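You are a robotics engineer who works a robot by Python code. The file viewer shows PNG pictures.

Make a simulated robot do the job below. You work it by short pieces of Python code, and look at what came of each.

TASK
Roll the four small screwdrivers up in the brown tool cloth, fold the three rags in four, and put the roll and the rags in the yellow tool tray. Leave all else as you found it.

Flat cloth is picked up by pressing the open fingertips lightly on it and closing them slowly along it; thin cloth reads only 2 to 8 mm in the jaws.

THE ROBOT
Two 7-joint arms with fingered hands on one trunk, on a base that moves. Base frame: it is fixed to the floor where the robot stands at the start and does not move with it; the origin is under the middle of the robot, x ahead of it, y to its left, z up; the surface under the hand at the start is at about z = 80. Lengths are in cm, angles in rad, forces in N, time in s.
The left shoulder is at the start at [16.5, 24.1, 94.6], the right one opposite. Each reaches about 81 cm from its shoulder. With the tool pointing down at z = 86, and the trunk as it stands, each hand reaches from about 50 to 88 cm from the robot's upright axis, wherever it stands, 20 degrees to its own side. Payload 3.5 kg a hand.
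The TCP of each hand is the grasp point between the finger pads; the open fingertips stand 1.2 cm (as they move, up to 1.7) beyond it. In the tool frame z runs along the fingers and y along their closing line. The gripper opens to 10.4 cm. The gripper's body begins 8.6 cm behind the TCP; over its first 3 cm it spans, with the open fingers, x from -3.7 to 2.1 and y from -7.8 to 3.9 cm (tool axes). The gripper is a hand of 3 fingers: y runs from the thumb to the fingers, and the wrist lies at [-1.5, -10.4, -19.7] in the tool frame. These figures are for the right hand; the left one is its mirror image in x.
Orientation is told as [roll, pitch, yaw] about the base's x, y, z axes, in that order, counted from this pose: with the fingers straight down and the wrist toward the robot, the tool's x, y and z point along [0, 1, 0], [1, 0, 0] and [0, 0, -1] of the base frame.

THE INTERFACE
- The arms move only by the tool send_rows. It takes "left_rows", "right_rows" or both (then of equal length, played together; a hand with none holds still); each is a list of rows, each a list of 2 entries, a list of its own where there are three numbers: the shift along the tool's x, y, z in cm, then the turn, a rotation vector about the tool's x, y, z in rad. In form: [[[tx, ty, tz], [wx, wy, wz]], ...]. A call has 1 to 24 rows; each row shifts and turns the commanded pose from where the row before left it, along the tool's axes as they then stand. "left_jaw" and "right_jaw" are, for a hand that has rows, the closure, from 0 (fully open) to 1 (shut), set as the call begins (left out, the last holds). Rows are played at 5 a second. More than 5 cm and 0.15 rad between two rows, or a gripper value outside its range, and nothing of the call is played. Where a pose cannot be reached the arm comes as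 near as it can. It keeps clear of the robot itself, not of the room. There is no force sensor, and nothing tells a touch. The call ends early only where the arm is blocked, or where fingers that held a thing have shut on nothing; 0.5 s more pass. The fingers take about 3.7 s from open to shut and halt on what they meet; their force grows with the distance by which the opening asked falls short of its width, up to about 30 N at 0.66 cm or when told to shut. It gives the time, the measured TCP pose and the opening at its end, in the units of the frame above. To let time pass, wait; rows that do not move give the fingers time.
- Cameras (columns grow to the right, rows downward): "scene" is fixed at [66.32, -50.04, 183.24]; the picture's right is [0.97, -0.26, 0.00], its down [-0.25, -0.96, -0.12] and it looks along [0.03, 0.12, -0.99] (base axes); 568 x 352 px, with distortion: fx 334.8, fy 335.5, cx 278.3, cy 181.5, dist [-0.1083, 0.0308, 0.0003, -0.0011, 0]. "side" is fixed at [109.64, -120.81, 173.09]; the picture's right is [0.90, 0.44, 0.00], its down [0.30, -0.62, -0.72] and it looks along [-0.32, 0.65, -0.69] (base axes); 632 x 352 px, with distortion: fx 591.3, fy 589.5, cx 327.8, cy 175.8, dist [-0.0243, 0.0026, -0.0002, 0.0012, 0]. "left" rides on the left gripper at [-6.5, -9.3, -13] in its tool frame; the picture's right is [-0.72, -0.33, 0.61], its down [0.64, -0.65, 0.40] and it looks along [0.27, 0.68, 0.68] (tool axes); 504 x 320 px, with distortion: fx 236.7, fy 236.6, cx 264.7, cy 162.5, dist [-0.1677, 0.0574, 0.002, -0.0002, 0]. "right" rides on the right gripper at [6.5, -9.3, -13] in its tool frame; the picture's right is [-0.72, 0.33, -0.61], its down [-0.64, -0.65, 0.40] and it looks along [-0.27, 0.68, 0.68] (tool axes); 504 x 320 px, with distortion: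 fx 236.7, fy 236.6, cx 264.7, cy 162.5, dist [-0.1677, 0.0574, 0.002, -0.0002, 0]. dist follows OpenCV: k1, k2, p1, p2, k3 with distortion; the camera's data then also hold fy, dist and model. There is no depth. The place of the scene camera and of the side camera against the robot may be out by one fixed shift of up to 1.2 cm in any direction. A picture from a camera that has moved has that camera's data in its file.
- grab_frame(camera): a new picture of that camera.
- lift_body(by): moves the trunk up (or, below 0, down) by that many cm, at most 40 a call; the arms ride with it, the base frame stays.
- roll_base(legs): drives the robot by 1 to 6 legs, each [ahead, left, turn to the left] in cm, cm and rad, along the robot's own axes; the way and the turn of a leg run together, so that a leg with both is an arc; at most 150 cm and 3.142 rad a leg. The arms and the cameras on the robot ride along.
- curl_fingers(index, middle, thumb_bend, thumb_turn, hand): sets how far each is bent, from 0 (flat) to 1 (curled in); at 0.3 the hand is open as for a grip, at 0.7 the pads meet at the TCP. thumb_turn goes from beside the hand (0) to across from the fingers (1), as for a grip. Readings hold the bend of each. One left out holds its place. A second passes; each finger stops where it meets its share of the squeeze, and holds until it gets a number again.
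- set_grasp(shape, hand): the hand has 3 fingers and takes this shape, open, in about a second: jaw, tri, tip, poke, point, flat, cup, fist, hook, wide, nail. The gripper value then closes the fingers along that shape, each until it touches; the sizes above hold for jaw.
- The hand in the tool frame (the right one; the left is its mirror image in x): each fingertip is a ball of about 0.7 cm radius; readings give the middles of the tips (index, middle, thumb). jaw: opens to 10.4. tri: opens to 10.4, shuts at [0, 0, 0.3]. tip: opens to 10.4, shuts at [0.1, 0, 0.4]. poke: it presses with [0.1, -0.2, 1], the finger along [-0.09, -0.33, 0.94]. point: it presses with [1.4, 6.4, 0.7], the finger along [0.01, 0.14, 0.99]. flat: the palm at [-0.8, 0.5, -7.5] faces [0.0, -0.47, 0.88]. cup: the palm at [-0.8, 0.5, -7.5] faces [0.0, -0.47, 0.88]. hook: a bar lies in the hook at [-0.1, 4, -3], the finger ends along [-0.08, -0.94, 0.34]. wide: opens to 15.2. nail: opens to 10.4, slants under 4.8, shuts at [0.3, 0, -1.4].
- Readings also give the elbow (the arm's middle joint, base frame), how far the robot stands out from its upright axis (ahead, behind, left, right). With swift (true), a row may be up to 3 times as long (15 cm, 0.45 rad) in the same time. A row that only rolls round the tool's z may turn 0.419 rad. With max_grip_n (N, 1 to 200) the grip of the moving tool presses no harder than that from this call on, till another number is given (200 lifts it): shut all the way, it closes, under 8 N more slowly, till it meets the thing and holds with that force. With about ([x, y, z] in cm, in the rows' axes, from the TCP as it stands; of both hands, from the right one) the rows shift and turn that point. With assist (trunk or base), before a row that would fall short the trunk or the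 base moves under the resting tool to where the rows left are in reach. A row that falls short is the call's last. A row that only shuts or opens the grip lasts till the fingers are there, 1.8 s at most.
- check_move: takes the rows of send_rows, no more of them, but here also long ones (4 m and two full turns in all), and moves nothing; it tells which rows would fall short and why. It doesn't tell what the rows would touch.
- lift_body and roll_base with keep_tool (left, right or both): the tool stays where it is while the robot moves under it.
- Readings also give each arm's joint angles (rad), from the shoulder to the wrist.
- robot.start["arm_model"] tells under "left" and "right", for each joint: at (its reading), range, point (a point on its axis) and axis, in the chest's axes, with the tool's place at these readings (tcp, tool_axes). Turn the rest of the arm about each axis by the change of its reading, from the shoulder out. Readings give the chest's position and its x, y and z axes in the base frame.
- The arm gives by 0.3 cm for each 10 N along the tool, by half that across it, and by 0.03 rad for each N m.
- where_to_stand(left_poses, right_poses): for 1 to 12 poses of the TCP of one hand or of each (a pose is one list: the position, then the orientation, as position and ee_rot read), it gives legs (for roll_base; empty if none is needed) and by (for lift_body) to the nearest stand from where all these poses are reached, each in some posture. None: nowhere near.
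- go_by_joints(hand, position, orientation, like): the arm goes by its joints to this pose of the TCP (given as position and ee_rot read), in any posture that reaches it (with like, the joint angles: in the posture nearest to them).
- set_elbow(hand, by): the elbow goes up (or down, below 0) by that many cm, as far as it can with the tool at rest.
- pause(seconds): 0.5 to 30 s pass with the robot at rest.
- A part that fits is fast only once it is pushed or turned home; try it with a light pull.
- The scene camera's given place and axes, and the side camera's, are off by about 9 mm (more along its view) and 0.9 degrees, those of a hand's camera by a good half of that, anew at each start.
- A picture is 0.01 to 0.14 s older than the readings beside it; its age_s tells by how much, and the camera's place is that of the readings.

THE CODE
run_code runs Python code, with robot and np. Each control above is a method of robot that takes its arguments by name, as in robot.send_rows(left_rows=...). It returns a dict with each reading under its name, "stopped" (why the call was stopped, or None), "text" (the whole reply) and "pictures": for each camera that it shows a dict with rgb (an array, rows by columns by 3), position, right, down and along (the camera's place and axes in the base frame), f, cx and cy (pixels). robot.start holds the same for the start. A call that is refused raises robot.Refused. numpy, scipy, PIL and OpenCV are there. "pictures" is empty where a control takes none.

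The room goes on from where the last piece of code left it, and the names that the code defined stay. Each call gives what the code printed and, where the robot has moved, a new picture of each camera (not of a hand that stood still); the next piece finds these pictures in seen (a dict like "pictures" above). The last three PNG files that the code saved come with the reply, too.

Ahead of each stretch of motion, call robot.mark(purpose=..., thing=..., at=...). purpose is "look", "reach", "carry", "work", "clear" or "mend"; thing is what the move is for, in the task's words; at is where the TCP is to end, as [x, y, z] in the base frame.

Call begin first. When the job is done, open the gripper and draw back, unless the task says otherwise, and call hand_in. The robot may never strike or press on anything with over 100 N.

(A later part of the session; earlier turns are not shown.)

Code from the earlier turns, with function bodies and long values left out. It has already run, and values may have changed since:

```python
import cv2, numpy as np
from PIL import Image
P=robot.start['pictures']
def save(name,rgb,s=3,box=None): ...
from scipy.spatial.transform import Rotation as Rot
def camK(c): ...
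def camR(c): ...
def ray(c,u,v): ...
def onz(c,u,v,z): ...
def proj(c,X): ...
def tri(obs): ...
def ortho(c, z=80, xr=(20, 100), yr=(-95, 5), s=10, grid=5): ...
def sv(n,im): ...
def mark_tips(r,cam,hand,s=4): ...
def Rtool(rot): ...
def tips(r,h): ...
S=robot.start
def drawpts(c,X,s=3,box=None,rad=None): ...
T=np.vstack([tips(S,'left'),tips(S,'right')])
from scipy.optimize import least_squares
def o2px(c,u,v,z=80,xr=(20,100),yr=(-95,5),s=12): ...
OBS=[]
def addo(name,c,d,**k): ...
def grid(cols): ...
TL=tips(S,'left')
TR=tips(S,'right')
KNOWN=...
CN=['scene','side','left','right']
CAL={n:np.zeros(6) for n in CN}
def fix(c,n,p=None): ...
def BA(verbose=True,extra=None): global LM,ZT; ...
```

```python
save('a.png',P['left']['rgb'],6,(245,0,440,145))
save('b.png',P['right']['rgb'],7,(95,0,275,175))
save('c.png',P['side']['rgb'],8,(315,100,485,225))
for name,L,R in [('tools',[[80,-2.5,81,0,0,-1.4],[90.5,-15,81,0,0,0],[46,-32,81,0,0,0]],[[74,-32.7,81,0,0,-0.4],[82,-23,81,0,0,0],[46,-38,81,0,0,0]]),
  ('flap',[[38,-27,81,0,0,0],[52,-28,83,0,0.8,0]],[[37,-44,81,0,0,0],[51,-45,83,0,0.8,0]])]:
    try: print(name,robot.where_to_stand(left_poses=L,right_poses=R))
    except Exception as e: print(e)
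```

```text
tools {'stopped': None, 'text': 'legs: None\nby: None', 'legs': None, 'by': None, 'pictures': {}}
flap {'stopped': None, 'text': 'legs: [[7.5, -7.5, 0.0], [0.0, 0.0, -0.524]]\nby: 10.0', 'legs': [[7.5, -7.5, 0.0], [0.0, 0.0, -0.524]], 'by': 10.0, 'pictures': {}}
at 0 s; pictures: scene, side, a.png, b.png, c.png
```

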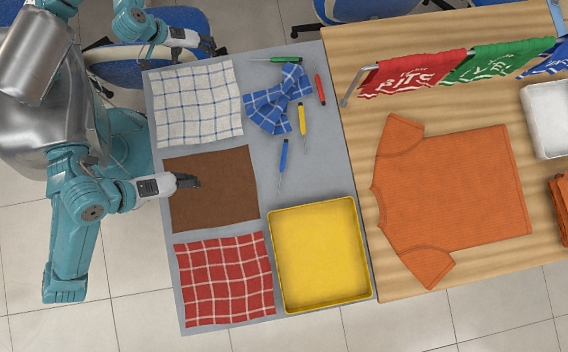

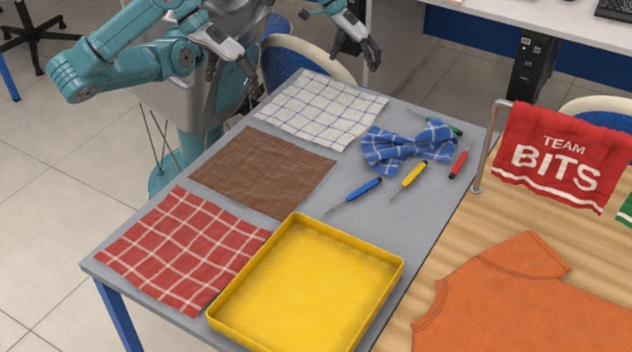

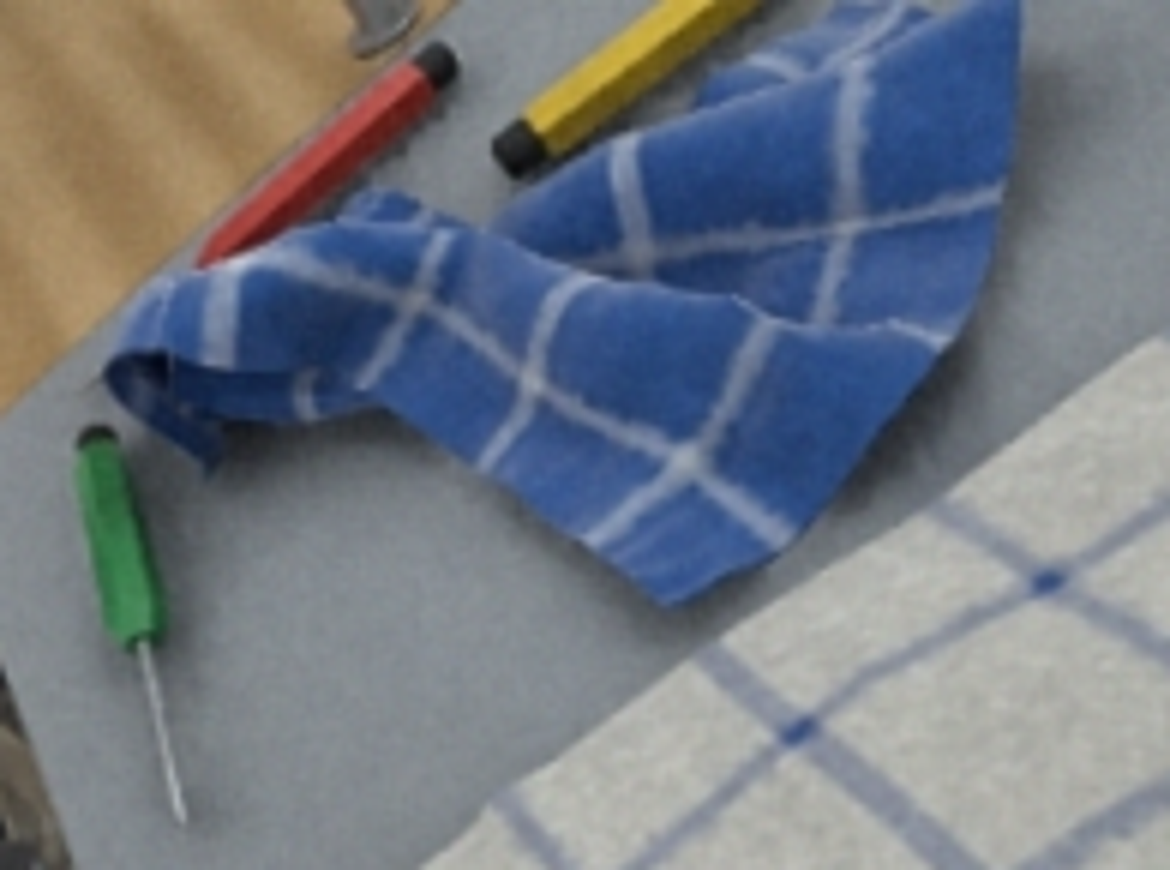

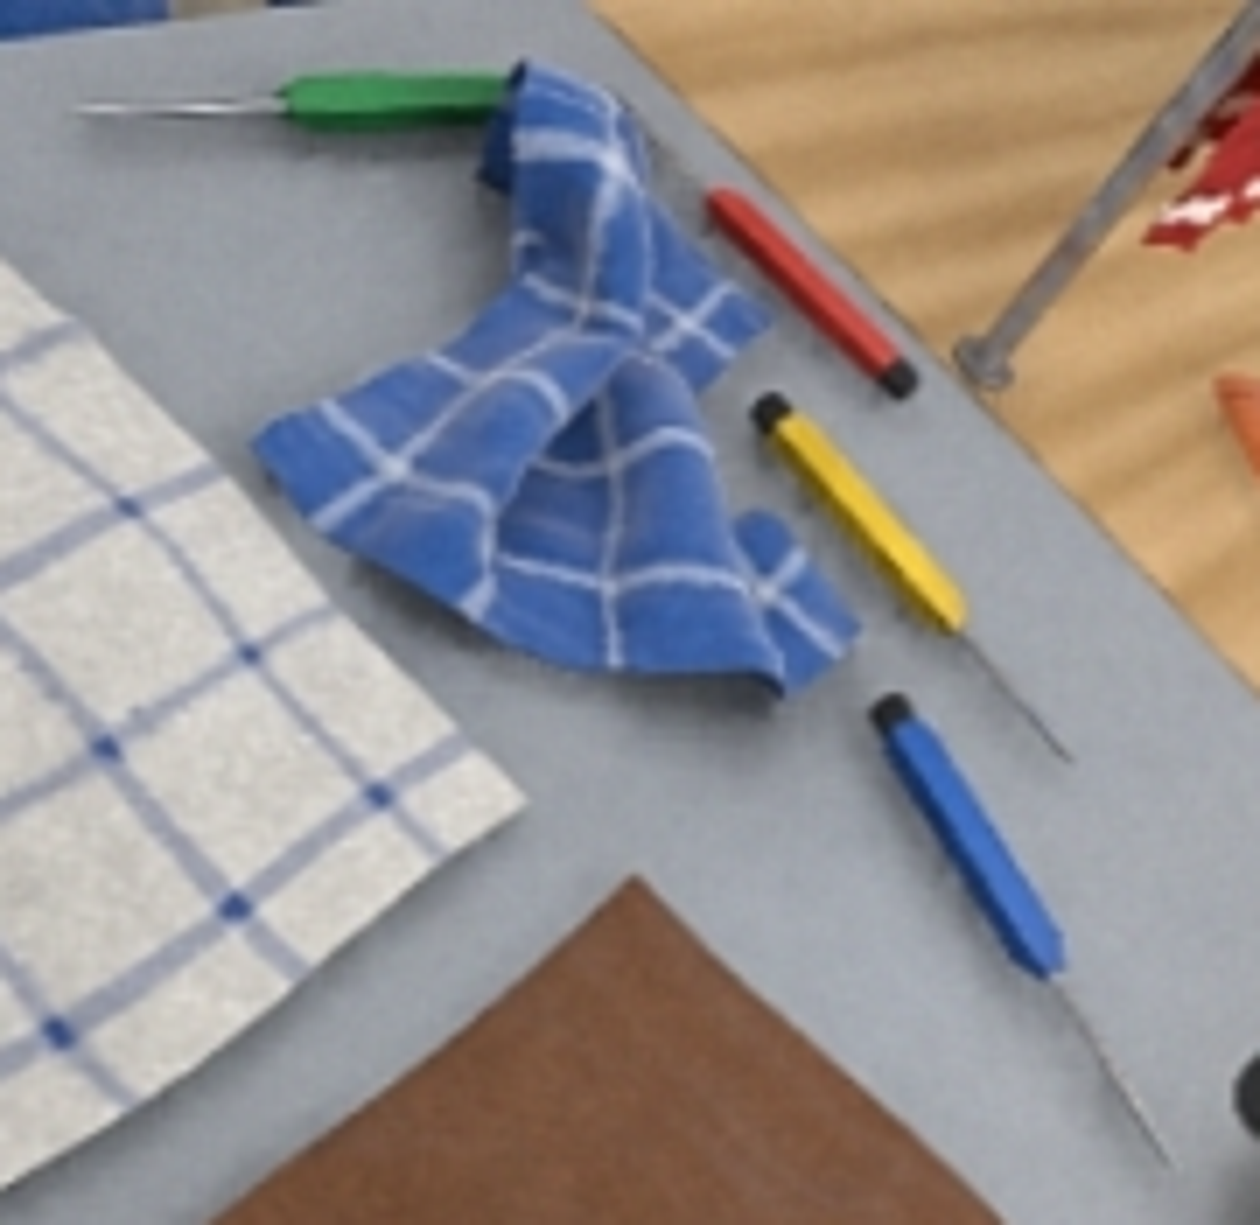

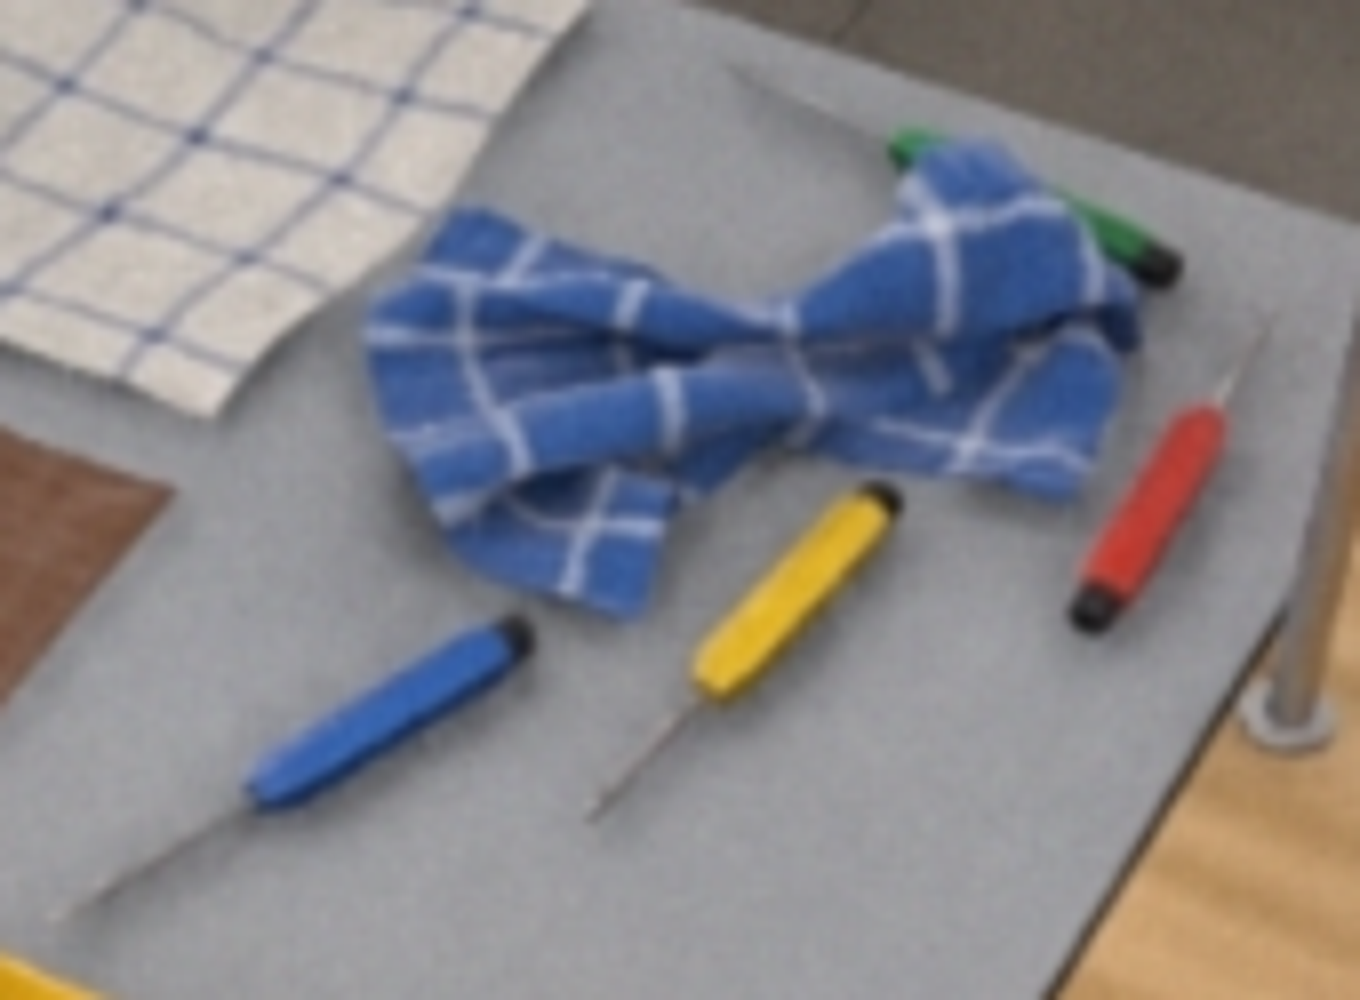

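```python
AM=robot.start['arm_model']
def rodr(a,t):
    K=np.array([[0,-a[2],a[1]],[a[2],0,-a[0]],[-a[1],a[0],0]]);return np.eye(3)+np.sin(t)*K+(1-np.cos(t))*K@K
MOD={}
for h in('left','right'):
    m=AM[h];ax=np.array(m['axis']);ax/=np.linalg.norm(ax,axis=1)[:,None]
    U,_,Vt=np.linalg.svd(np.array(m['tool_axes']).T)
    MOD[h]=dict(at=np.array(m['at']),rg=np.array(m['range']),pt=np.array(m['point']),ax=ax,tcp=np.array(m['tcp']),R=U@Vt)
def fk(h,q):
    m=MOD[h];R=np.eye(3);t=np.zeros(3);pts=[];axs=[]
    for i in range(7):
        pts.append(R@m['pt'][i]+t);axs.append(R@m['ax'][i])
        Ri=rodr(m['ax'][i],q[i]-m['at'][i]);t=t+R@(m['pt'][i]-Ri@m['pt'][i]);R=R@Ri
    return R@m['tcp']+t,R@m['R'],np.array(pts),np.array(axs)
def ik(h,p,R,q0,iters=60,center=0.0):
    m=MOD[h];q=np.array(q0,float);lo,hi=m['rg'].T;mid=(lo+hi)/2;half=(hi-lo)/2
    for it in range(iters):
        t,Rc,pts,axs=fk(h,q)
        e=np.r_[p-t,20*Rot.from_matrix(R@Rc.T).as_rotvec()]
        J=np.vstack([np.cross(axs,t-pts).T,20*axs.T])
        if np.linalg.norm(e)<0.02 and (center==0 or it>25): break
        Jp=J.T@np.linalg.inv(J@J.T+0.5*np.eye(6));dq=Jp@e
        if center and it<iters-10:
            u=(q-mid)/half;g=-center*u**5/half
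            dq+=(np.eye(7)-np.linalg.pinv(J)@J)@g
        dq*=min(1,0.35/max(1e-9,np.abs(dq).max()));q=np.clip(q+dq,lo+.02,hi-.02)
    t,Rc,pts,axs=fk(h,q);err=np.linalg.norm(np.r_[p-t,20*Rot.from_matrix(R@Rc.T).as_rotvec()])
    return q,err,min((q-lo).min(),(hi-q).min()),pts
def chest(x,y,hd,z,bow=0,fwd=0):
    Rc=Rot.from_euler('ZY',[hd,bow]).as_matrix();return np.array([x+fwd*np.cos(hd),y+fwd*np.sin(hd),z]),Rc
def reach(h,pos,rot,C,q0=None,center=0.5):
    c,Rc=C;R=rot if np.shape(rot)==(3,3) else Rtool(rot)
    q0=(np.array([0.6,0.8,0,1.5,0,0.3,0]) if q0 is None else q0)
    q,err,mg,pts=ik(h,Rc.T@(np.array(pos)-c),Rc.T@R,q0,center=center)
    return q,err,mg,pts@Rc.T+c
# check
C0=(np.array(S['chest position']),np.array(S['chest axes']).T)
for h in('left','right'):
    t,R,pts,_=fk(h,np.array(S[h+'_joint angles']));print(h,C0[0]+C0[1]@t,S[h+'_position'])
print(C0[1])
rng=np.random.default_rng(0)
def allsol(h,pos,rot,C,n=30):
    out=[];lo,hi=MOD[h]['rg'].T
    for k in range(n):
        q,err,mg,pts=reach(h,pos,rot,C,rng.uniform(lo,hi))
        if err<0.2 and not any(np.abs(q-o[0]).max()<0.6 for o in out): out.append((q,mg,pts[3]))
    return out
C=chest(0,-36,0,120)
for h,y in(('left',-28),('right',-44)):
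    for o in allsol(h,[48,y,81],[0,0,0],C): print(h,*o)
```

```text
left [55.44  0.9  89.83] [55.4, 0.86, 89.86]
right [ 44.18 -37.07 102.93] [44.18, -37.07, 102.94]
[[ 0.91  0.    0.41]
 [ 0.    1.    0.  ]
 [-0.41  0.    0.91]]
left [ 1.01  0.45 -1.48  1.68 -2.73  1.29 -1.78] 0.13656046381694198 [ 26.11  -1.32 105.04]
left [ 0.66  0.35 -1.02  1.68  0.2  -1.4   1.01] 0.6120185359036396 [21.19 -3.96 97.95]
left [ 1.51  0.33 -2.16  1.68 -2.49  1.02 -1.29] 0.3741173620021998 [ 31.17  -4.44 116.74]
left [ 1.26  0.44 -1.81  1.68  0.54 -1.17  1.59] 0.7553998608940062 [ 28.91  -1.74 110.52]
right [ 0.82  0.42 -1.23  1.68  0.3  -1.35  1.18] 0.6543491292594588 [ 23.56 -69.75 101.05]
right [ 1.4   0.39 -2.    1.68  0.6  -1.09  1.73] 0.5659529243204442 [ 30.23 -69.15 113.82]
right [ 1.27  0.43 -1.83  1.68 -2.59  1.17 -1.54] 0.2674161301006537 [ 29.05 -70.18 110.84]
right [ 0.38  0.08 -0.58  1.68 -0.08 -1.42  0.59] 0.4785860830092914 [ 15.47 -60.81  92.87]
at 0 s; pictures: none, as the robot has not moved
```

```python
cs=fix(P['scene'],'scene');cd=fix(P['side'],'side');cr=fix(P['right'],'right');cl=fix(P['left'],'left')
pts=[[x,0,z] for x in range(0,41,10) for z in (10,30,50,70,80,90,100,110)]
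sv('a.png',drawpts(cd,pts,4,(20,0,330,230)))
pts=[[x,y,80] for x in range(0,41,10) for y in (-20,-10,0,10,20)]
sv('b.png',drawpts(cs,pts,4,(0,0,250,320)))
zz=ZT+0.8
sv('c.png',np.vstack([ortho(cs,zz,xr=(65,95),yr=(-48,4),s=22),ortho(cr,zz,xr=(65,95),yr=(-48,4),s=22)]))
```

```text
at 0 s; pictures: a.png, b.png, c.png
```

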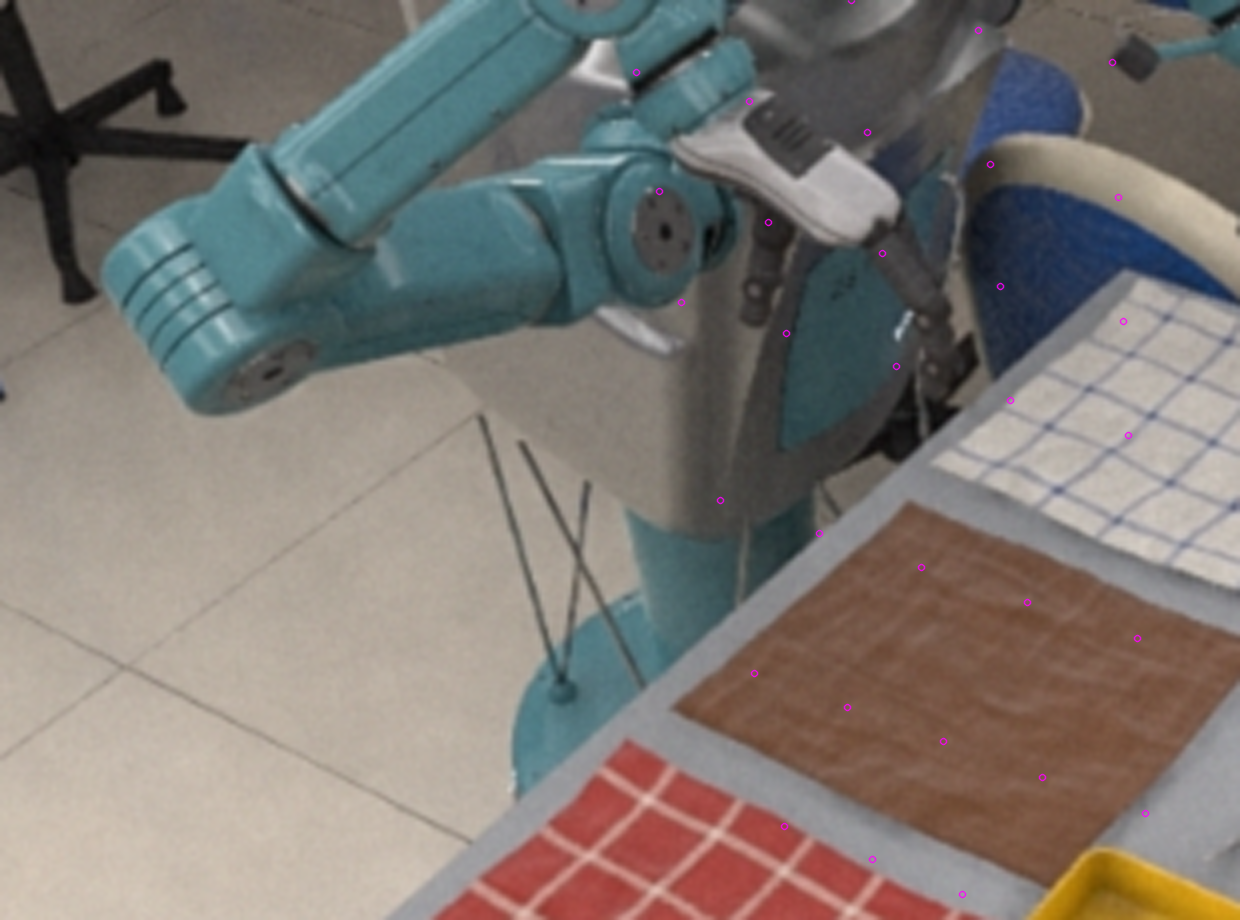

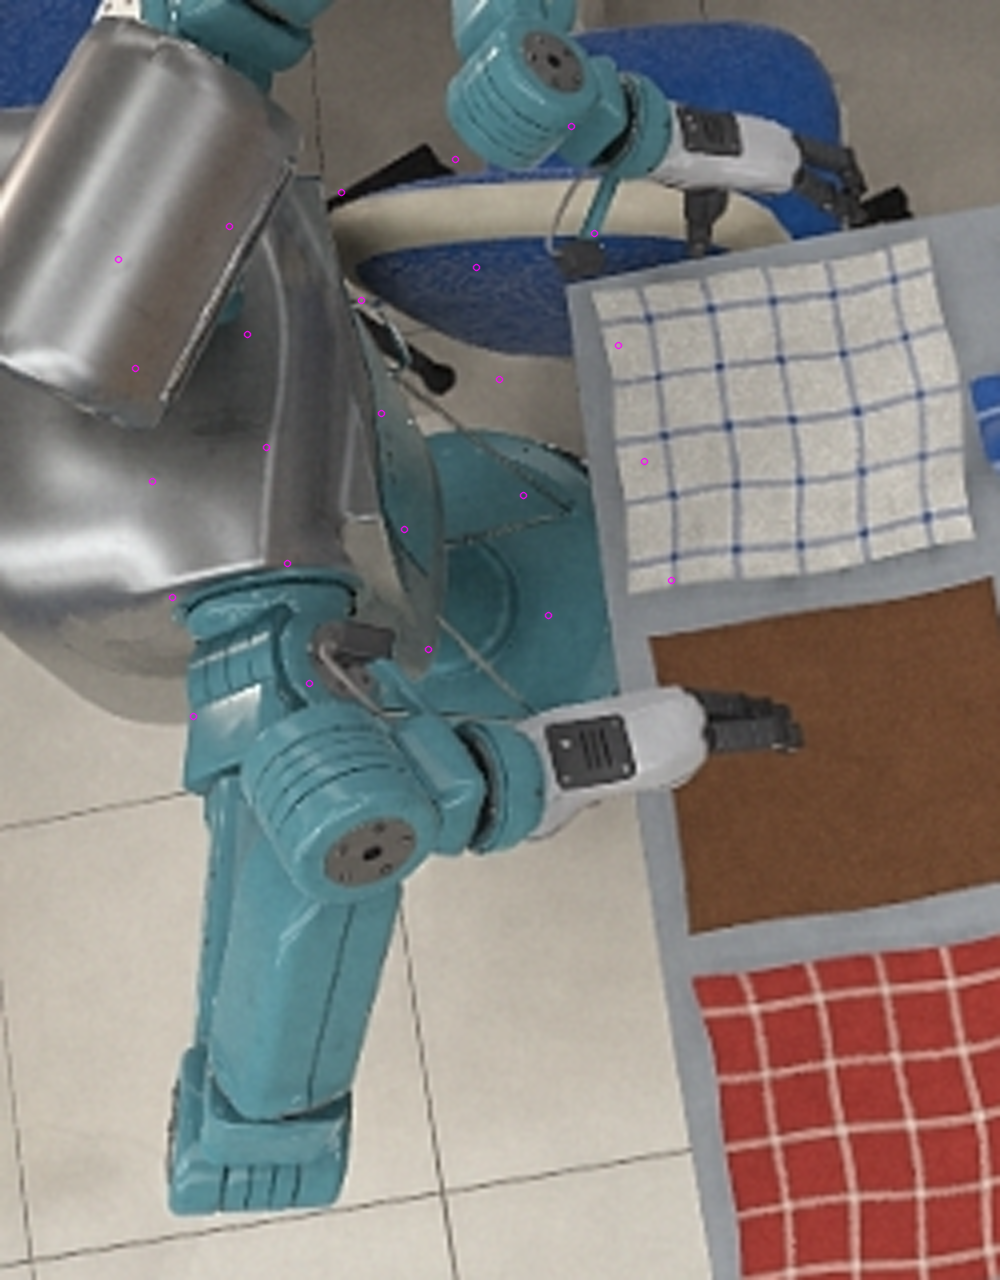

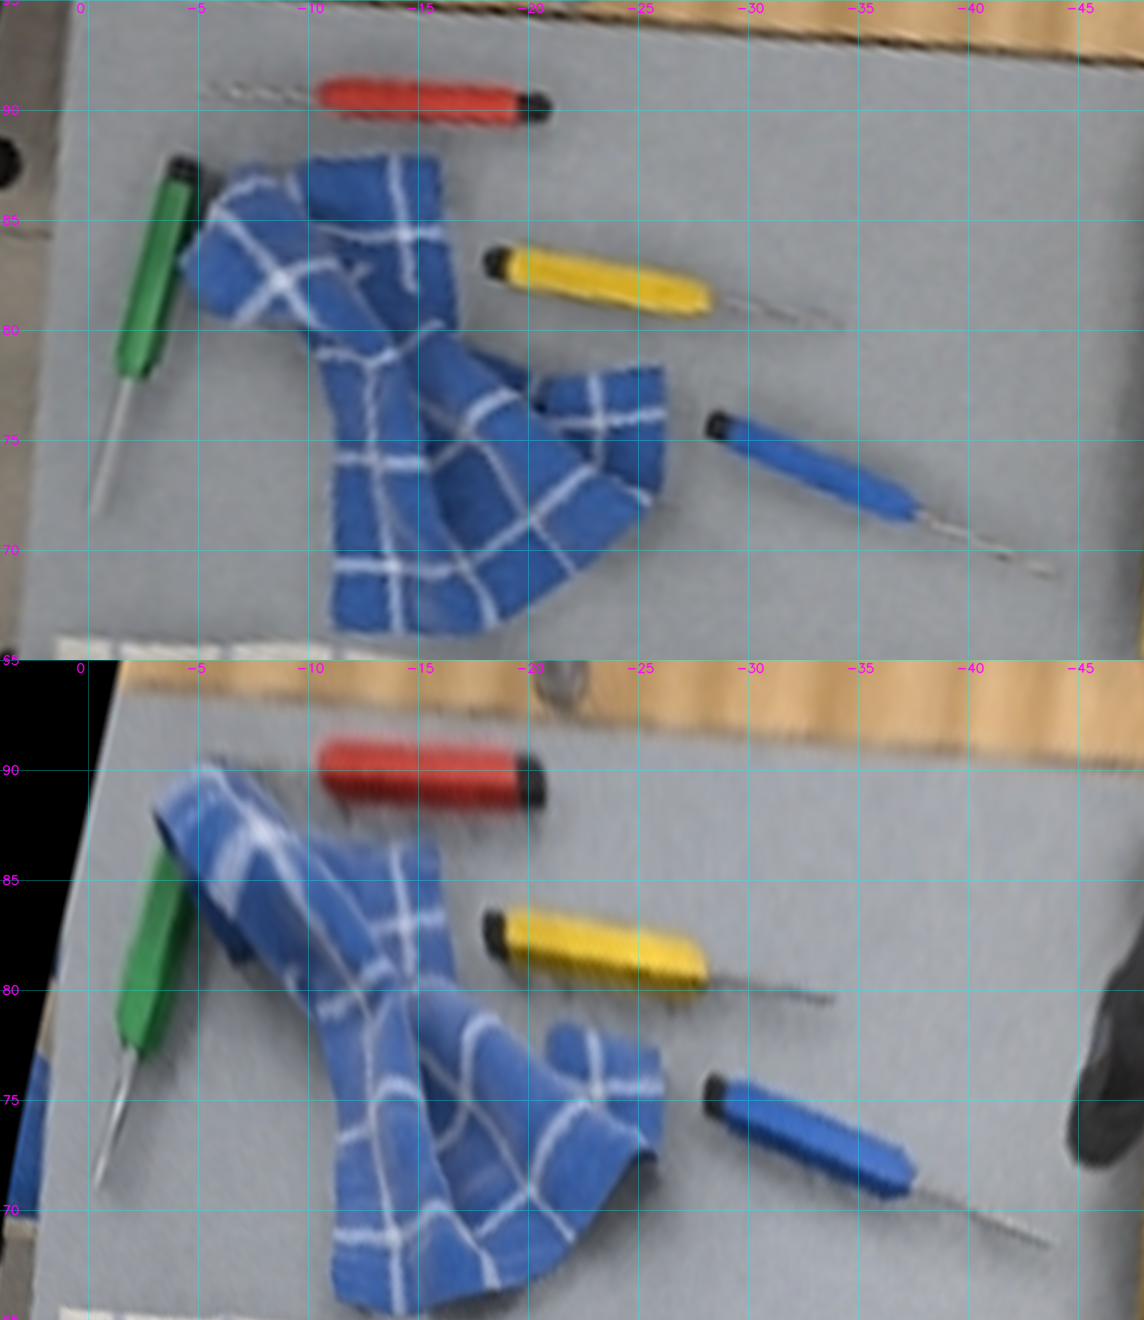

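```python
HD=np.radians(-5.2);EU=np.array([np.cos(HD),np.sin(HD),0]);EV=np.array([-np.sin(HD),np.cos(HD),0]);O=np.array([36.3,-35.5,0])
def W(u,v,z): return O+u*EU+v*EV+np.array([0,0,z])
def UV(p): d=np.array([p[0],p[1],0])-O;return np.array([d@EU,d@EV]+([p[2]] if len(p)>2 else []))
def RT(yaw=0,pitch=0,lean=0):
    # table-frame: hand yawed by yaw, leaned about u, then pitched about the table's v axis (deg)
    return Rot.from_euler('z',HD).as_matrix()@Rot.from_euler('y',np.radians(pitch)).as_matrix()@Rot.from_euler('x',np.radians(lean)).as_matrix()@Rtool([0,0,np.radians(yaw)])
def stand(u,v,z,hd=0):
    p=W(u,v,0)
    if z<98.5:
        bow=np.arccos((z-62.55)/36.);return chest(p[0],p[1],HD+np.radians(hd),z,bow,36*np.sin(bow))
    return chest(p[0],p[1],HD+np.radians(hd),z)
QA=np.array([1.3,.45,-1.8,1.7,.55,-1.2,1.6]);QB=np.array([1.3,.6,-1.8,1.7,-2.4,1.2,-1.5])
def prange(h,pos,C,q0,yaw=0):
    out=[]
    for sg in(-1,1):
        q=q0;last=None
        for pt in range(0,100,10):
            q,err,mg,pts=reach(h,pos,RT(yaw,sg*pt),C,q)
            if err>0.2 or mg<0.1: break
            last=sg*pt
        out.append(last)
    return out
for z in(95.4,105,115,125,135):
    for d in(35,45,55,65):
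        C=stand(10-d,0,z)
        print(z,d,'A',prange('right',W(10,0,83),C,QA),'B',prange('right',W(10,0,83),C,QB))
```

```text
95.4 35 A [None, None] B [None, None]
95.4 45 A [-10, 80] B [-10, 80]
95.4 55 A [-30, 60] B [-40, 60]
95.4 65 A [-90, 30] B [-40, 30]
105 35 A [-20, 70] B [-30, 80]
105 45 A [-90, 50] B [-40, 50]
105 55 A [-90, 20] B [-30, 20]
105 65 A [-80, 0] B [-30, 0]
115 35 A [-10, 70] B [-30, 70]
115 45 A [-90, 50] B [-20, 50]
115 55 A [-80, 20] B [-20, 20]
115 65 A [None, None] B [None, None]
125 35 A [-80, 60] B [0, 60]
125 45 A [-80, 40] B [0, 40]
125 55 A [-60, 20] B [-10, 20]
125 65 A [None, None] B [None, None]
135 35 A [-60, 50] B [None, None]
135 45 A [-50, 30] B [0, 30]
135 55 A [-30, 0] B [-10, 0]
135 65 A [None, None] B [None, None]
at 0 s; pictures: none, as the robot has not moved
```

```python
SD={'green':((87.86,-4.36),(77.8,-2.05),(71.6,-0.4)),'red':((90.1,-21.05),(90.7,-10.45),(90.9,-5.3)),'yellow':((83.1,-18.0),(81.4,-28.4),(80.3,-34.4)),'blue':((75.8,-28.1),(71.8,-37.7),(68.95,-44.0))}
for k,(a,b,c) in SD.items():
    a,b,c=map(UV,(a,b,c));d=c-a;print(k,a,b,c,np.degrees(np.arctan2(d[1],d[0])),np.linalg.norm(d))
from scipy.spatial.transform import Slerp
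def simpath(h,q,C,keys,n=8,center=0.15,verbose=True):
    c,Rc=C;t,R,_,_=fk(h,q);p0=c+Rc@t;R0=Rc@R;res=[]
    for name,p,R in keys:
        sl=Slerp([0,1],Rot.from_matrix([R0,R]));wm=9;we=0;ze=999
        for s_ in np.linspace(0,1,n+1)[1:]:
            q,err,mg,pts=reach(h,p0+(p-p0)*s_,sl(s_).as_matrix(),C,q,center=center);wm=min(wm,mg);we=max(we,err);ze=min(ze,pts[3][2])
        if verbose: print('  ',h,name,'err %.2f mg %.2f'%(we,wm),q,'elbow',UV(pts[3]))
        p0,R0=p,R;res.append((we,wm))
    return q,res
qL=np.array(S['left_joint angles']);qR=np.array(S['right_joint angles'])
for su,sv_ in((-33,5),(-33,12),(-35,0)):
    C=stand(su,sv_,95.42);print(su,sv_)
    simpath('right',qR,C,[('blue',W(37.1,6.2,81.7),RT(-18)),('place',W(14,2,82),RT(0,10)),('yellow',W(44.6,16.6,81.7),RT(-4,-10)),('place',W(11,2,82),RT(0,10))])
    simpath('left',qL,C,[('red',W(52.2,24.8,81.7),RT(2,-15)),('place',W(14,-2,82),RT(0,10)),('mid',W(30,20,90),RT(40)),('green',W(41.5,36.8,81.7),RT(82)),('mid',W(30,20,90),RT(40)),('place',W(11,-2,82),RT(0,10))])
```

```text
green [48.53 35.68] [38.3  37.07] [31.97 38.15] 171.51250914367577 16.73526814843432
red [52.27 19.27] [51.91 29.88] [51.64 35.02] 92.2922371365037 15.77030437245902
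yellow [45.02 21.67] [44.27 11.16] [43.72  5.08] -94.4887865603668 16.637307474468336
blue [38.67 10.95] [35.55  1.03] [33.29 -5.51] -108.1072285698683 17.31278429369464
-33 5
   right blue err 25.76 mg 0.02 [-0.95  2.55  1.51  1.51 -2.01  1.62 -1.46] elbow [  9.58 -33.61  99.7 ]
   right place err 22.64 mg 0.02 [-0.72  2.55  1.5   2.21 -1.65  1.52 -1.3 ] elbow [  7.73 -33.61 105.52]
   right yellow err 40.60 mg 0.02 [-1.02  2.55  1.52  1.41 -2.25  1.52 -1.54] elbow [  9.87 -33.61  97.96]
   right place err 35.22 mg 0.02 [-0.68  2.55  1.51  2.3  -1.62  1.52 -1.19] elbow [  7.27 -33.61 106.49]
   left red err 0.00 mg 0.42 [ 1.96  0.41 -1.37  1.    0.88 -0.99  0.75] elbow [12.27 38.59 94.32]
   left place err 0.00 mg 0.43 [ 2.37  0.03 -1.6   1.88  1.48 -1.57  1.86] elbow [ 11.59  27.02 105.81]
   left mid err 0.00 mg 0.26 [ 2.53  0.44 -1.78  1.68  1.44 -1.75  1.83] elbow [  8.24  39.31 108.78]
   left green err 0.00 mg 0.25 [ 2.23  0.33 -1.87  0.82  1.26 -1.75  1.82] elbow [ 12.3   36.32 100.65]
   left mid err 0.00 mg 0.23 [ 2.53  0.44 -1.78  1.68  1.44 -1.75  1.83] elbow [  8.26  39.32 108.76]
   left place err 0.00 mg 0.28 [ 2.43  0.01 -1.6   1.96  1.53 -1.55  1.96] elbow [ 10.88  26.36 107.31]
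-33 12
   right blue err 16.84 mg 0.02 [-0.94  2.55  1.49  1.53 -2.01  1.55 -1.58] elbow [  9.53 -26.61  99.99]
   right place err 13.49 mg 0.02 [-0.53  2.54  1.3   2.34 -1.61  1.35 -1.42] elbow [  5.47 -26.76 109.42]
   right yellow err 31.71 mg 0.02 [-1.01  2.55  1.51  1.4  -2.24  1.41 -1.67] elbow [  9.85 -26.61  98.04]
   right place err 26.08 mg 0.02 [-0.49  2.55  1.32  2.43 -1.58  1.36 -1.32] elbow [  4.88 -26.68 110.32]
   left red err 0.00 mg 0.42 [ 1.98  0.25 -1.4   0.92  0.83 -1.02  0.85] elbow [13.44 40.77 94.81]
   left place err 0.00 mg 0.20 [ 2.36 -0.2  -1.59  1.61  1.47 -1.58  1.81] elbow [ 10.52  27.22 105.11]
   left mid err 0.00 mg 0.26 [ 2.54  0.22 -1.79  1.53  1.5  -1.74  1.89] elbow [  9.49  39.93 109.71]
   left green err 0.00 mg 0.22 [ 2.22  0.16 -1.9   0.73  1.33 -1.79  1.89] elbow [ 13.1   38.28 100.72]
   left mid err 0.00 mg 0.21 [ 2.54  0.22 -1.79  1.53  1.5  -1.74  1.89] elbow [  9.49  39.93 109.71]
   left place err 0.00 mg 0.18 [ 2.42 -0.22 -1.59  1.69  1.53 -1.56  1.91] elbow [  9.77  26.72 106.51]
-35 0
   right blue err 33.42 mg 0.02 [-0.96  2.55  1.51  1.44 -2.01  1.65 -1.41] elbow [  7.64 -38.61  99.38]
   right place err 30.27 mg 0.02 [-0.78  2.55  1.53  2.08 -1.69  1.56 -1.29] elbow [  6.29 -38.61 104.18]
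   right yellow err 48.34 mg 0.02 [-1.03  2.55  1.52  1.37 -2.25  1.57 -1.48] elbow [  7.89 -38.61  97.77]
   right place err 42.96 mg 0.02 [-0.74  2.55  1.53  2.17 -1.65  1.56 -1.19] elbow [  5.89 -38.61 105.15]
   left red err 0.00 mg 0.42 [ 1.96  0.41 -1.32  0.81  0.97 -0.9   0.53] elbow [10.28 33.56 94.36]
   left place err 0.00 mg 0.43 [ 2.34  0.2  -1.6   1.99  1.45 -1.57  1.79] elbow [  9.8   27.31 104.96]
   left mid err 0.00 mg 0.27 [ 2.49  0.56 -1.75  1.66  1.36 -1.73  1.7 ] elbow [  5.56  37.61 107.08]
   left green err 0.00 mg 0.27 [ 2.16  0.29 -1.76  0.52  1.12 -1.68  1.6 ] elbow [10.89 30.07 98.95]
   left mid err 0.00 mg 0.25 [ 2.48  0.56 -1.75  1.66  1.35 -1.74  1.7 ] elbow [  5.6   37.63 106.99]
   left place err 0.00 mg 0.28 [ 2.41  0.19 -1.61  2.08  1.5  -1.55  1.89] elbow [  9.16  26.82 106.68]
at 0 s; pictures: none, as the robot has not moved
```

```python
def wristdist(h,p,R,C):
    w=p+R@np.array([1.5 if h=='left' else -1.5,-10.4,-19.7]);sh=C[0]+C[1]@np.array([2,24.05 if h=='left' else -24.05,0]);return np.linalg.norm(w-sh)
Rg=lambda lean:RT(-98.5,-lean)
for su,sv_,hd in[(-32,8,0),(-31,10,0),(-33,10,-10),(-33,14,-10),(-34,12,-15),(-35,16,-20),(-35,18,-25),(-32,6,-10)]:
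    C=stand(su,sv_,95.42,hd)
    o=[wristdist('left',W(41.3,36.7,81.8),Rg(10),C),wristdist('left',W(52.1,25.8,81.8),RT(2,-10),C),wristdist('right',W(36.8,5,81.8),RT(-18),C),wristdist('right',W(44.6,15,81.8),RT(-4,-10),C),wristdist('left',W(44.6,15,81.8),RT(-4,0),C)]
    q,err,mg,pts=reach('left',W(11,0,82.5),RT(0,30),C,qL,0.15)
    q2,err2,mg2,pts2=reach('right',W(11,0,82.5),RT(0,30),C,qL,0.15)
    print(su,sv_,hd,np.array(o),'L',q,round(err,2),round(mg,2),'R',round(err2,2),round(mg2,2))
print(np.linalg.norm(MOD['left']['pt'][3]-MOD['left']['pt'][1]),np.linalg.norm(MOD['left']['pt'][5]-MOD['left']['pt'][3]))
for q4 in(0.035,0.3,0.5,0.7):
    q=qL.copy();q[3]=q4;_,_,pts,_=fk('left',q);print(q4,np.linalg.norm(pts[5]-pts[1]))
```

```text
-32 8 0 [58.67 54.34 48.25 55.57 52.44] L [ 2.29  0.01 -1.52  1.72  1.76 -1.6   1.72] 0.0 0.41 R 0.0 0.36
-31 10 0 [57.23 53.57 46.45 53.66 52.1 ] L [ 2.3  -0.06 -1.52  1.68  1.76 -1.59  1.74] 0.0 0.34 R 0.0 0.29
-33 10 -10 [56.2  51.33 53.25 60.43 49.31] L [ 2.29  0.2  -1.53  1.85  1.76 -1.62  1.83] 0.0 0.39 R 0.0 0.41
-33 14 -10 [55.2  51.79 51.62 58.49 50.56] L [ 2.29  0.07 -1.54  1.71  1.75 -1.62  1.81] 0.0 0.39 R 0.0 0.4
-34 12 -15 [55.46 50.61 55.83 62.83 48.65] L [ 2.28  0.28 -1.54  1.87  1.76 -1.63  1.86] 0.0 0.38 R 0.0 0.42
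-35 16 -20 [54.38 50.25 57.82 64.45 48.72] L [ 2.28  0.29 -1.55  1.81  1.75 -1.64  1.87] 0.0 0.37 R 0.0 0.43
-35 18 -25 [53.09 48.86 59.71 66.15 47.38] L [ 2.28  0.37 -1.56  1.85  1.75 -1.65  1.92] 0.0 0.36 R 0.0 0.43
-32 6 -10 [56.54 50.19 54.26 61.73 47.39] L [ 2.29  0.33 -1.52  2.01  1.78 -1.62  1.86] 0.0 0.39 R 0.0 0.42
30.300775567631927 27.985771384759076
0.035 58.09444659829164
0.3 58.21021274311538
0.5 57.62239518312727
0.7 56.45978713644498
at 0 s; pictures: none, as the robot has not moved
```

```python
from scipy.interpolate import PchipInterpolator
ST=dict(robot.start);CMD={};HIST=[]
def upd(r,sync=()):
    global ST
    ST={**ST,**{k:v for k,v in r.items() if k!='pictures'}}
    if r.get('pictures'): HIST.append((dict(ST),r['pictures']))
    for h in sync: CMD[h]=(np.array(ST[h+'_position'],float),Rtool(ST[h+'_ee_rot']))
upd(robot.start,('left','right'))
def CH(): return (np.array(ST['chest position']),np.array(ST['chest axes']).T)
def rep(hs=('left','right')):
    print('t',ST['time'],'stopped:',ST['stopped'],'base',ST['robot x, y, heading'],'chest',ST['chest position'])
    for h in hs:
        p=np.array(ST[h+'_position']);R=Rtool(ST[h+'_ee_rot'])
        print(' ',h,'uvz',UV(p),'err',p-CMD[h][0],'rot err %.3f'%Rot.from_matrix(R@CMD[h][1].T).magnitude(),'w',ST[h+'_grip_width'],'elbow',ST[h+'_elbow'],'q',np.array(ST[h+'_joint angles']))
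        print('     tips',[UV(t).round(2).tolist() for t in tips(ST,h)],'tool',ST[h+'_fingertips'],'bend',ST[h+'_bend'])
def curve(paths,step=3.5,rstep=0.12,n=None,ease=(True,True)):
    hs=list(paths);m=len(paths[hs[0]]);D={};seg=np.zeros(m)
    for h in hs:
        ps=np.array([CMD[h][0]]+[w[0] for w in paths[h]]);Rs=[CMD[h][1]]+[w[1] for w in paths[h]]
        rv=np.array([Rot.from_matrix(R@Rs[0].T).as_rotvec() for R in Rs]);D[h]=(ps,rv,Rs[0])
        ang=np.array([Rot.from_matrix(Rs[i+1]@Rs[i].T).magnitude() for i in range(m)])
        seg=np.maximum(seg,np.maximum(np.linalg.norm(np.diff(ps,axis=0),axis=1)/step,ang/rstep))
    seg=np.maximum(seg,1e-3);s=np.r_[0,np.cumsum(seg)]
    N=n or max(2,int(np.ceil(s[-1]+0.75*ease[0]+1.25*ease[1])))
    while True:
        w=np.ones(N)
        if ease[0] and N>3: w[0]=.45;w[1]=.8
        if ease[1] and N>3: w[-1]=.25;w[-2]*=.55;w[-3]*=.85
        t=np.cumsum(w)/w.sum()*s[-1];out={};ok=True
        for h in hs:
            ps,rv,R0=D[h];pp=PchipInterpolator(s,ps)(t);rr=PchipInterpolator(s,rv)(t)
            out[h]=[(p,Rot.from_rotvec(r).as_matrix()@R0) for p,r in zip(pp,rr)]
            for a,b in torows(h,out[h]):
                if np.linalg.norm(a)>4.95 or np.linalg.norm(b)>0.148: ok=False
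        if ok: return out
        N+=1
def torows(h,poses,start=None):
    p0,R0=start or CMD[h];rows=[]
    for p,R in poses:
        rows.append([(R0.T@(p-p0)).tolist(),Rot.from_matrix(R0.T@R).as_rotvec().tolist()]);p0,R0=p,R
    return rows
def play(poses,jaw={},**kw):
    hs=list(poses);N=len(poses[hs[0]]);k=int(np.ceil(N/24));cuts=np.linspace(0,N,k+1).round().astype(int)
    for a,b in zip(cuts[:-1],cuts[1:]):
        args={h+'_rows':torows(h,poses[h][a:b]) for h in hs}
        if a==0: args.update({h+'_jaw':float(j) for h,j in jaw.items()})
        r=robot.send_rows(**args,**kw)
        for h in hs: CMD[h]=poses[h][b-1]
        upd(r)
        if r['stopped']:
            print('STOPPED',r['stopped']);upd({},hs);break
    return r
def go(paths,jaw={},step=3.5,rstep=0.12,n=None,ease=(True,True),**kw):
    return play(curve(paths,step,rstep,n,ease),jaw,**kw)
def chk(paths):
    r=robot.check_move(**{h+'_rows':torows(h,p) for h,p in paths.items()});print(r['text']);return r
def drive(u,v,hd,**kw):
    x,y,a=ST['robot x, y, heading'];p=W(u,v,0);th=HD+np.radians(hd)-a
    d=Rot.from_euler('z',-a-th/2).apply([p[0]-x,p[1]-y,0])/np.sinc(th/2/np.pi)
    r=robot.roll_base(legs=[[float(d[0]),float(d[1]),float(th)]],**kw);upd(r,('left','right'));return r
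def mark(purpose,thing,at): robot.mark(purpose=purpose,thing=thing,at=[round(float(a),1) for a in at])
mark('reach','screwdrivers',[59.4,-32.5,89.9])
r=drive(-32,11,-7);rep();print(r['text'])
```

```text
t 2.0 stopped: None base [5.04, -21.75, -0.213] chest [19.38, -24.92, 95.42]
  left uvz [22.73  4.99 89.86] err [0. 0. 0.] rot err 0.000 w 10.38 elbow [54.5, -1.7, 105.5] q [ 2.35  0.29 -1.44  1.88  1.33 -1.7   1.55]
     tips [[28.39, 3.57, 89.62], [28.65, 5.35, 89.41], [16.85, 5.77, 89.58]] tool [[-0.72, 5.79, 0.24], [1.08, 5.83, 0.45], [0.06, -5.93, 0.28]] bend [0.3, 0.3, 0.3, 0.97]
  right uvz [  7.06 -31.33 102.93] err [0. 0. 0.] rot err 0.000 w 10.35 elbow [9.6, -76.1, 105.9] q [ 0.69  1.89  0.61  2.01 -1.21  1.63 -2.53]
     tips [[12.84, -31.44, 102.61], [12.81, -33.16, 102.52], [1.16, -30.6, 102.7]] tool [[0.59, 5.75, 0.33], [-1.12, 5.93, 0.42], [0.0, -5.94, 0.22]] bend [0.3, 0.3, 0.3, 0.97]
time: 2.0
left_position: [59.39, -32.59, 89.86]
left_ee_rot: [0.002, 0.0, -0.213]
left_grip_width: 10.38
left_shape: jaw
left_bend: [0.3, 0.3, 0.3, 0.97]
left_fingertips: [[-0.72, 5.79, 0.24], [1.08, 5.83, 0.45], [0.06, -5.93, 0.28]]
left_joint angles: [2.353, 0.293, -1.442, 1.883, 1.326, -1.696, 1.555]
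left_elbow: [54.5, -1.7, 105.5]
right_position: [40.49, -67.34, 102.93]
right_ee_rot: [0.0, -0.002, -0.213]
right_grip_width: 10.35
right_shape: jaw
right_bend: [0.3, 0.3, 0.3, 0.97]
right_fingertips: [[0.59, 5.75, 0.33], [-1.12, 5.93, 0.42], [0.0, -5.94, 0.22]]
right_joint angles: [0.686, 1.892, 0.611, 2.012, -1.213, 1.628, -2.534]
right_elbow: [9.6, -76.1, 105.9]
trunk travel left (down, up): [-4.8, 70.6]
robot x, y, heading: [5.04, -21.75, -0.213]
stands out: [63.0, 24.0, 35.0, 60.0]
chest position: [19.38, -24.92, 95.42]
chest axes: [[0.893, -0.1907, -0.4076], [0.209, 0.9779, 0.0002], [0.3985, -0.0853, 0.9132]]
at 2 s; pictures: scene, right, left, side
```

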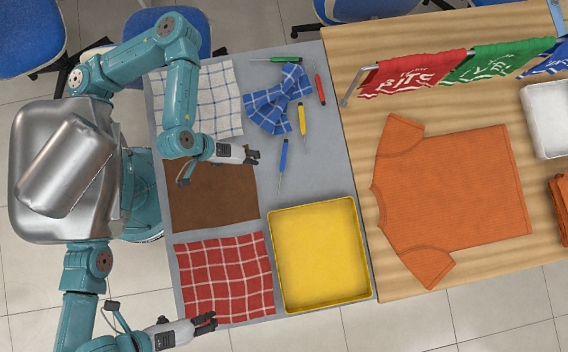

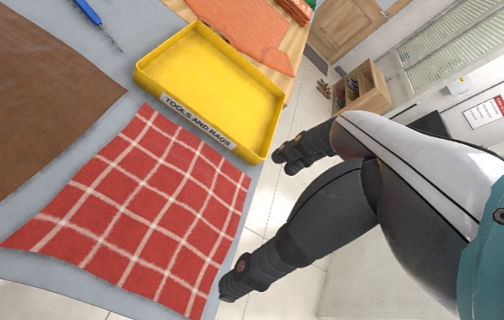

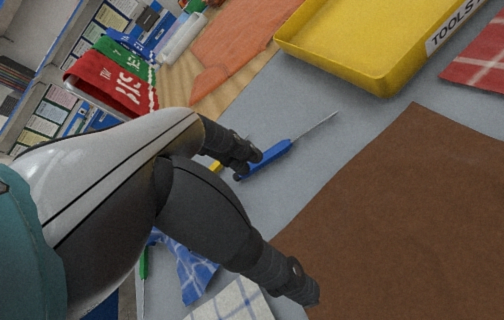

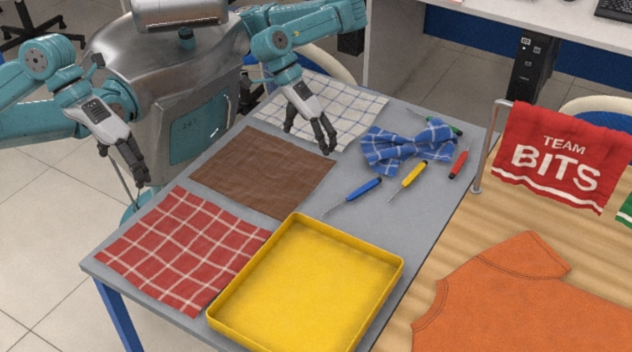

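```python
P1=dict(seen)
sv('a.png',ortho(fix(P1['left'],'left'),ZT,s=12,yr=(-85,10),xr=(25,100)));sv('b.png',ortho(fix(P1['right'],'right'),ZT,s=12,yr=(-85,10),xr=(25,100)))
save('c.png',P1['left']['rgb'],4,(190,0,504,320))
```

```text
at 2 s; pictures: a.png, b.png, c.png
```

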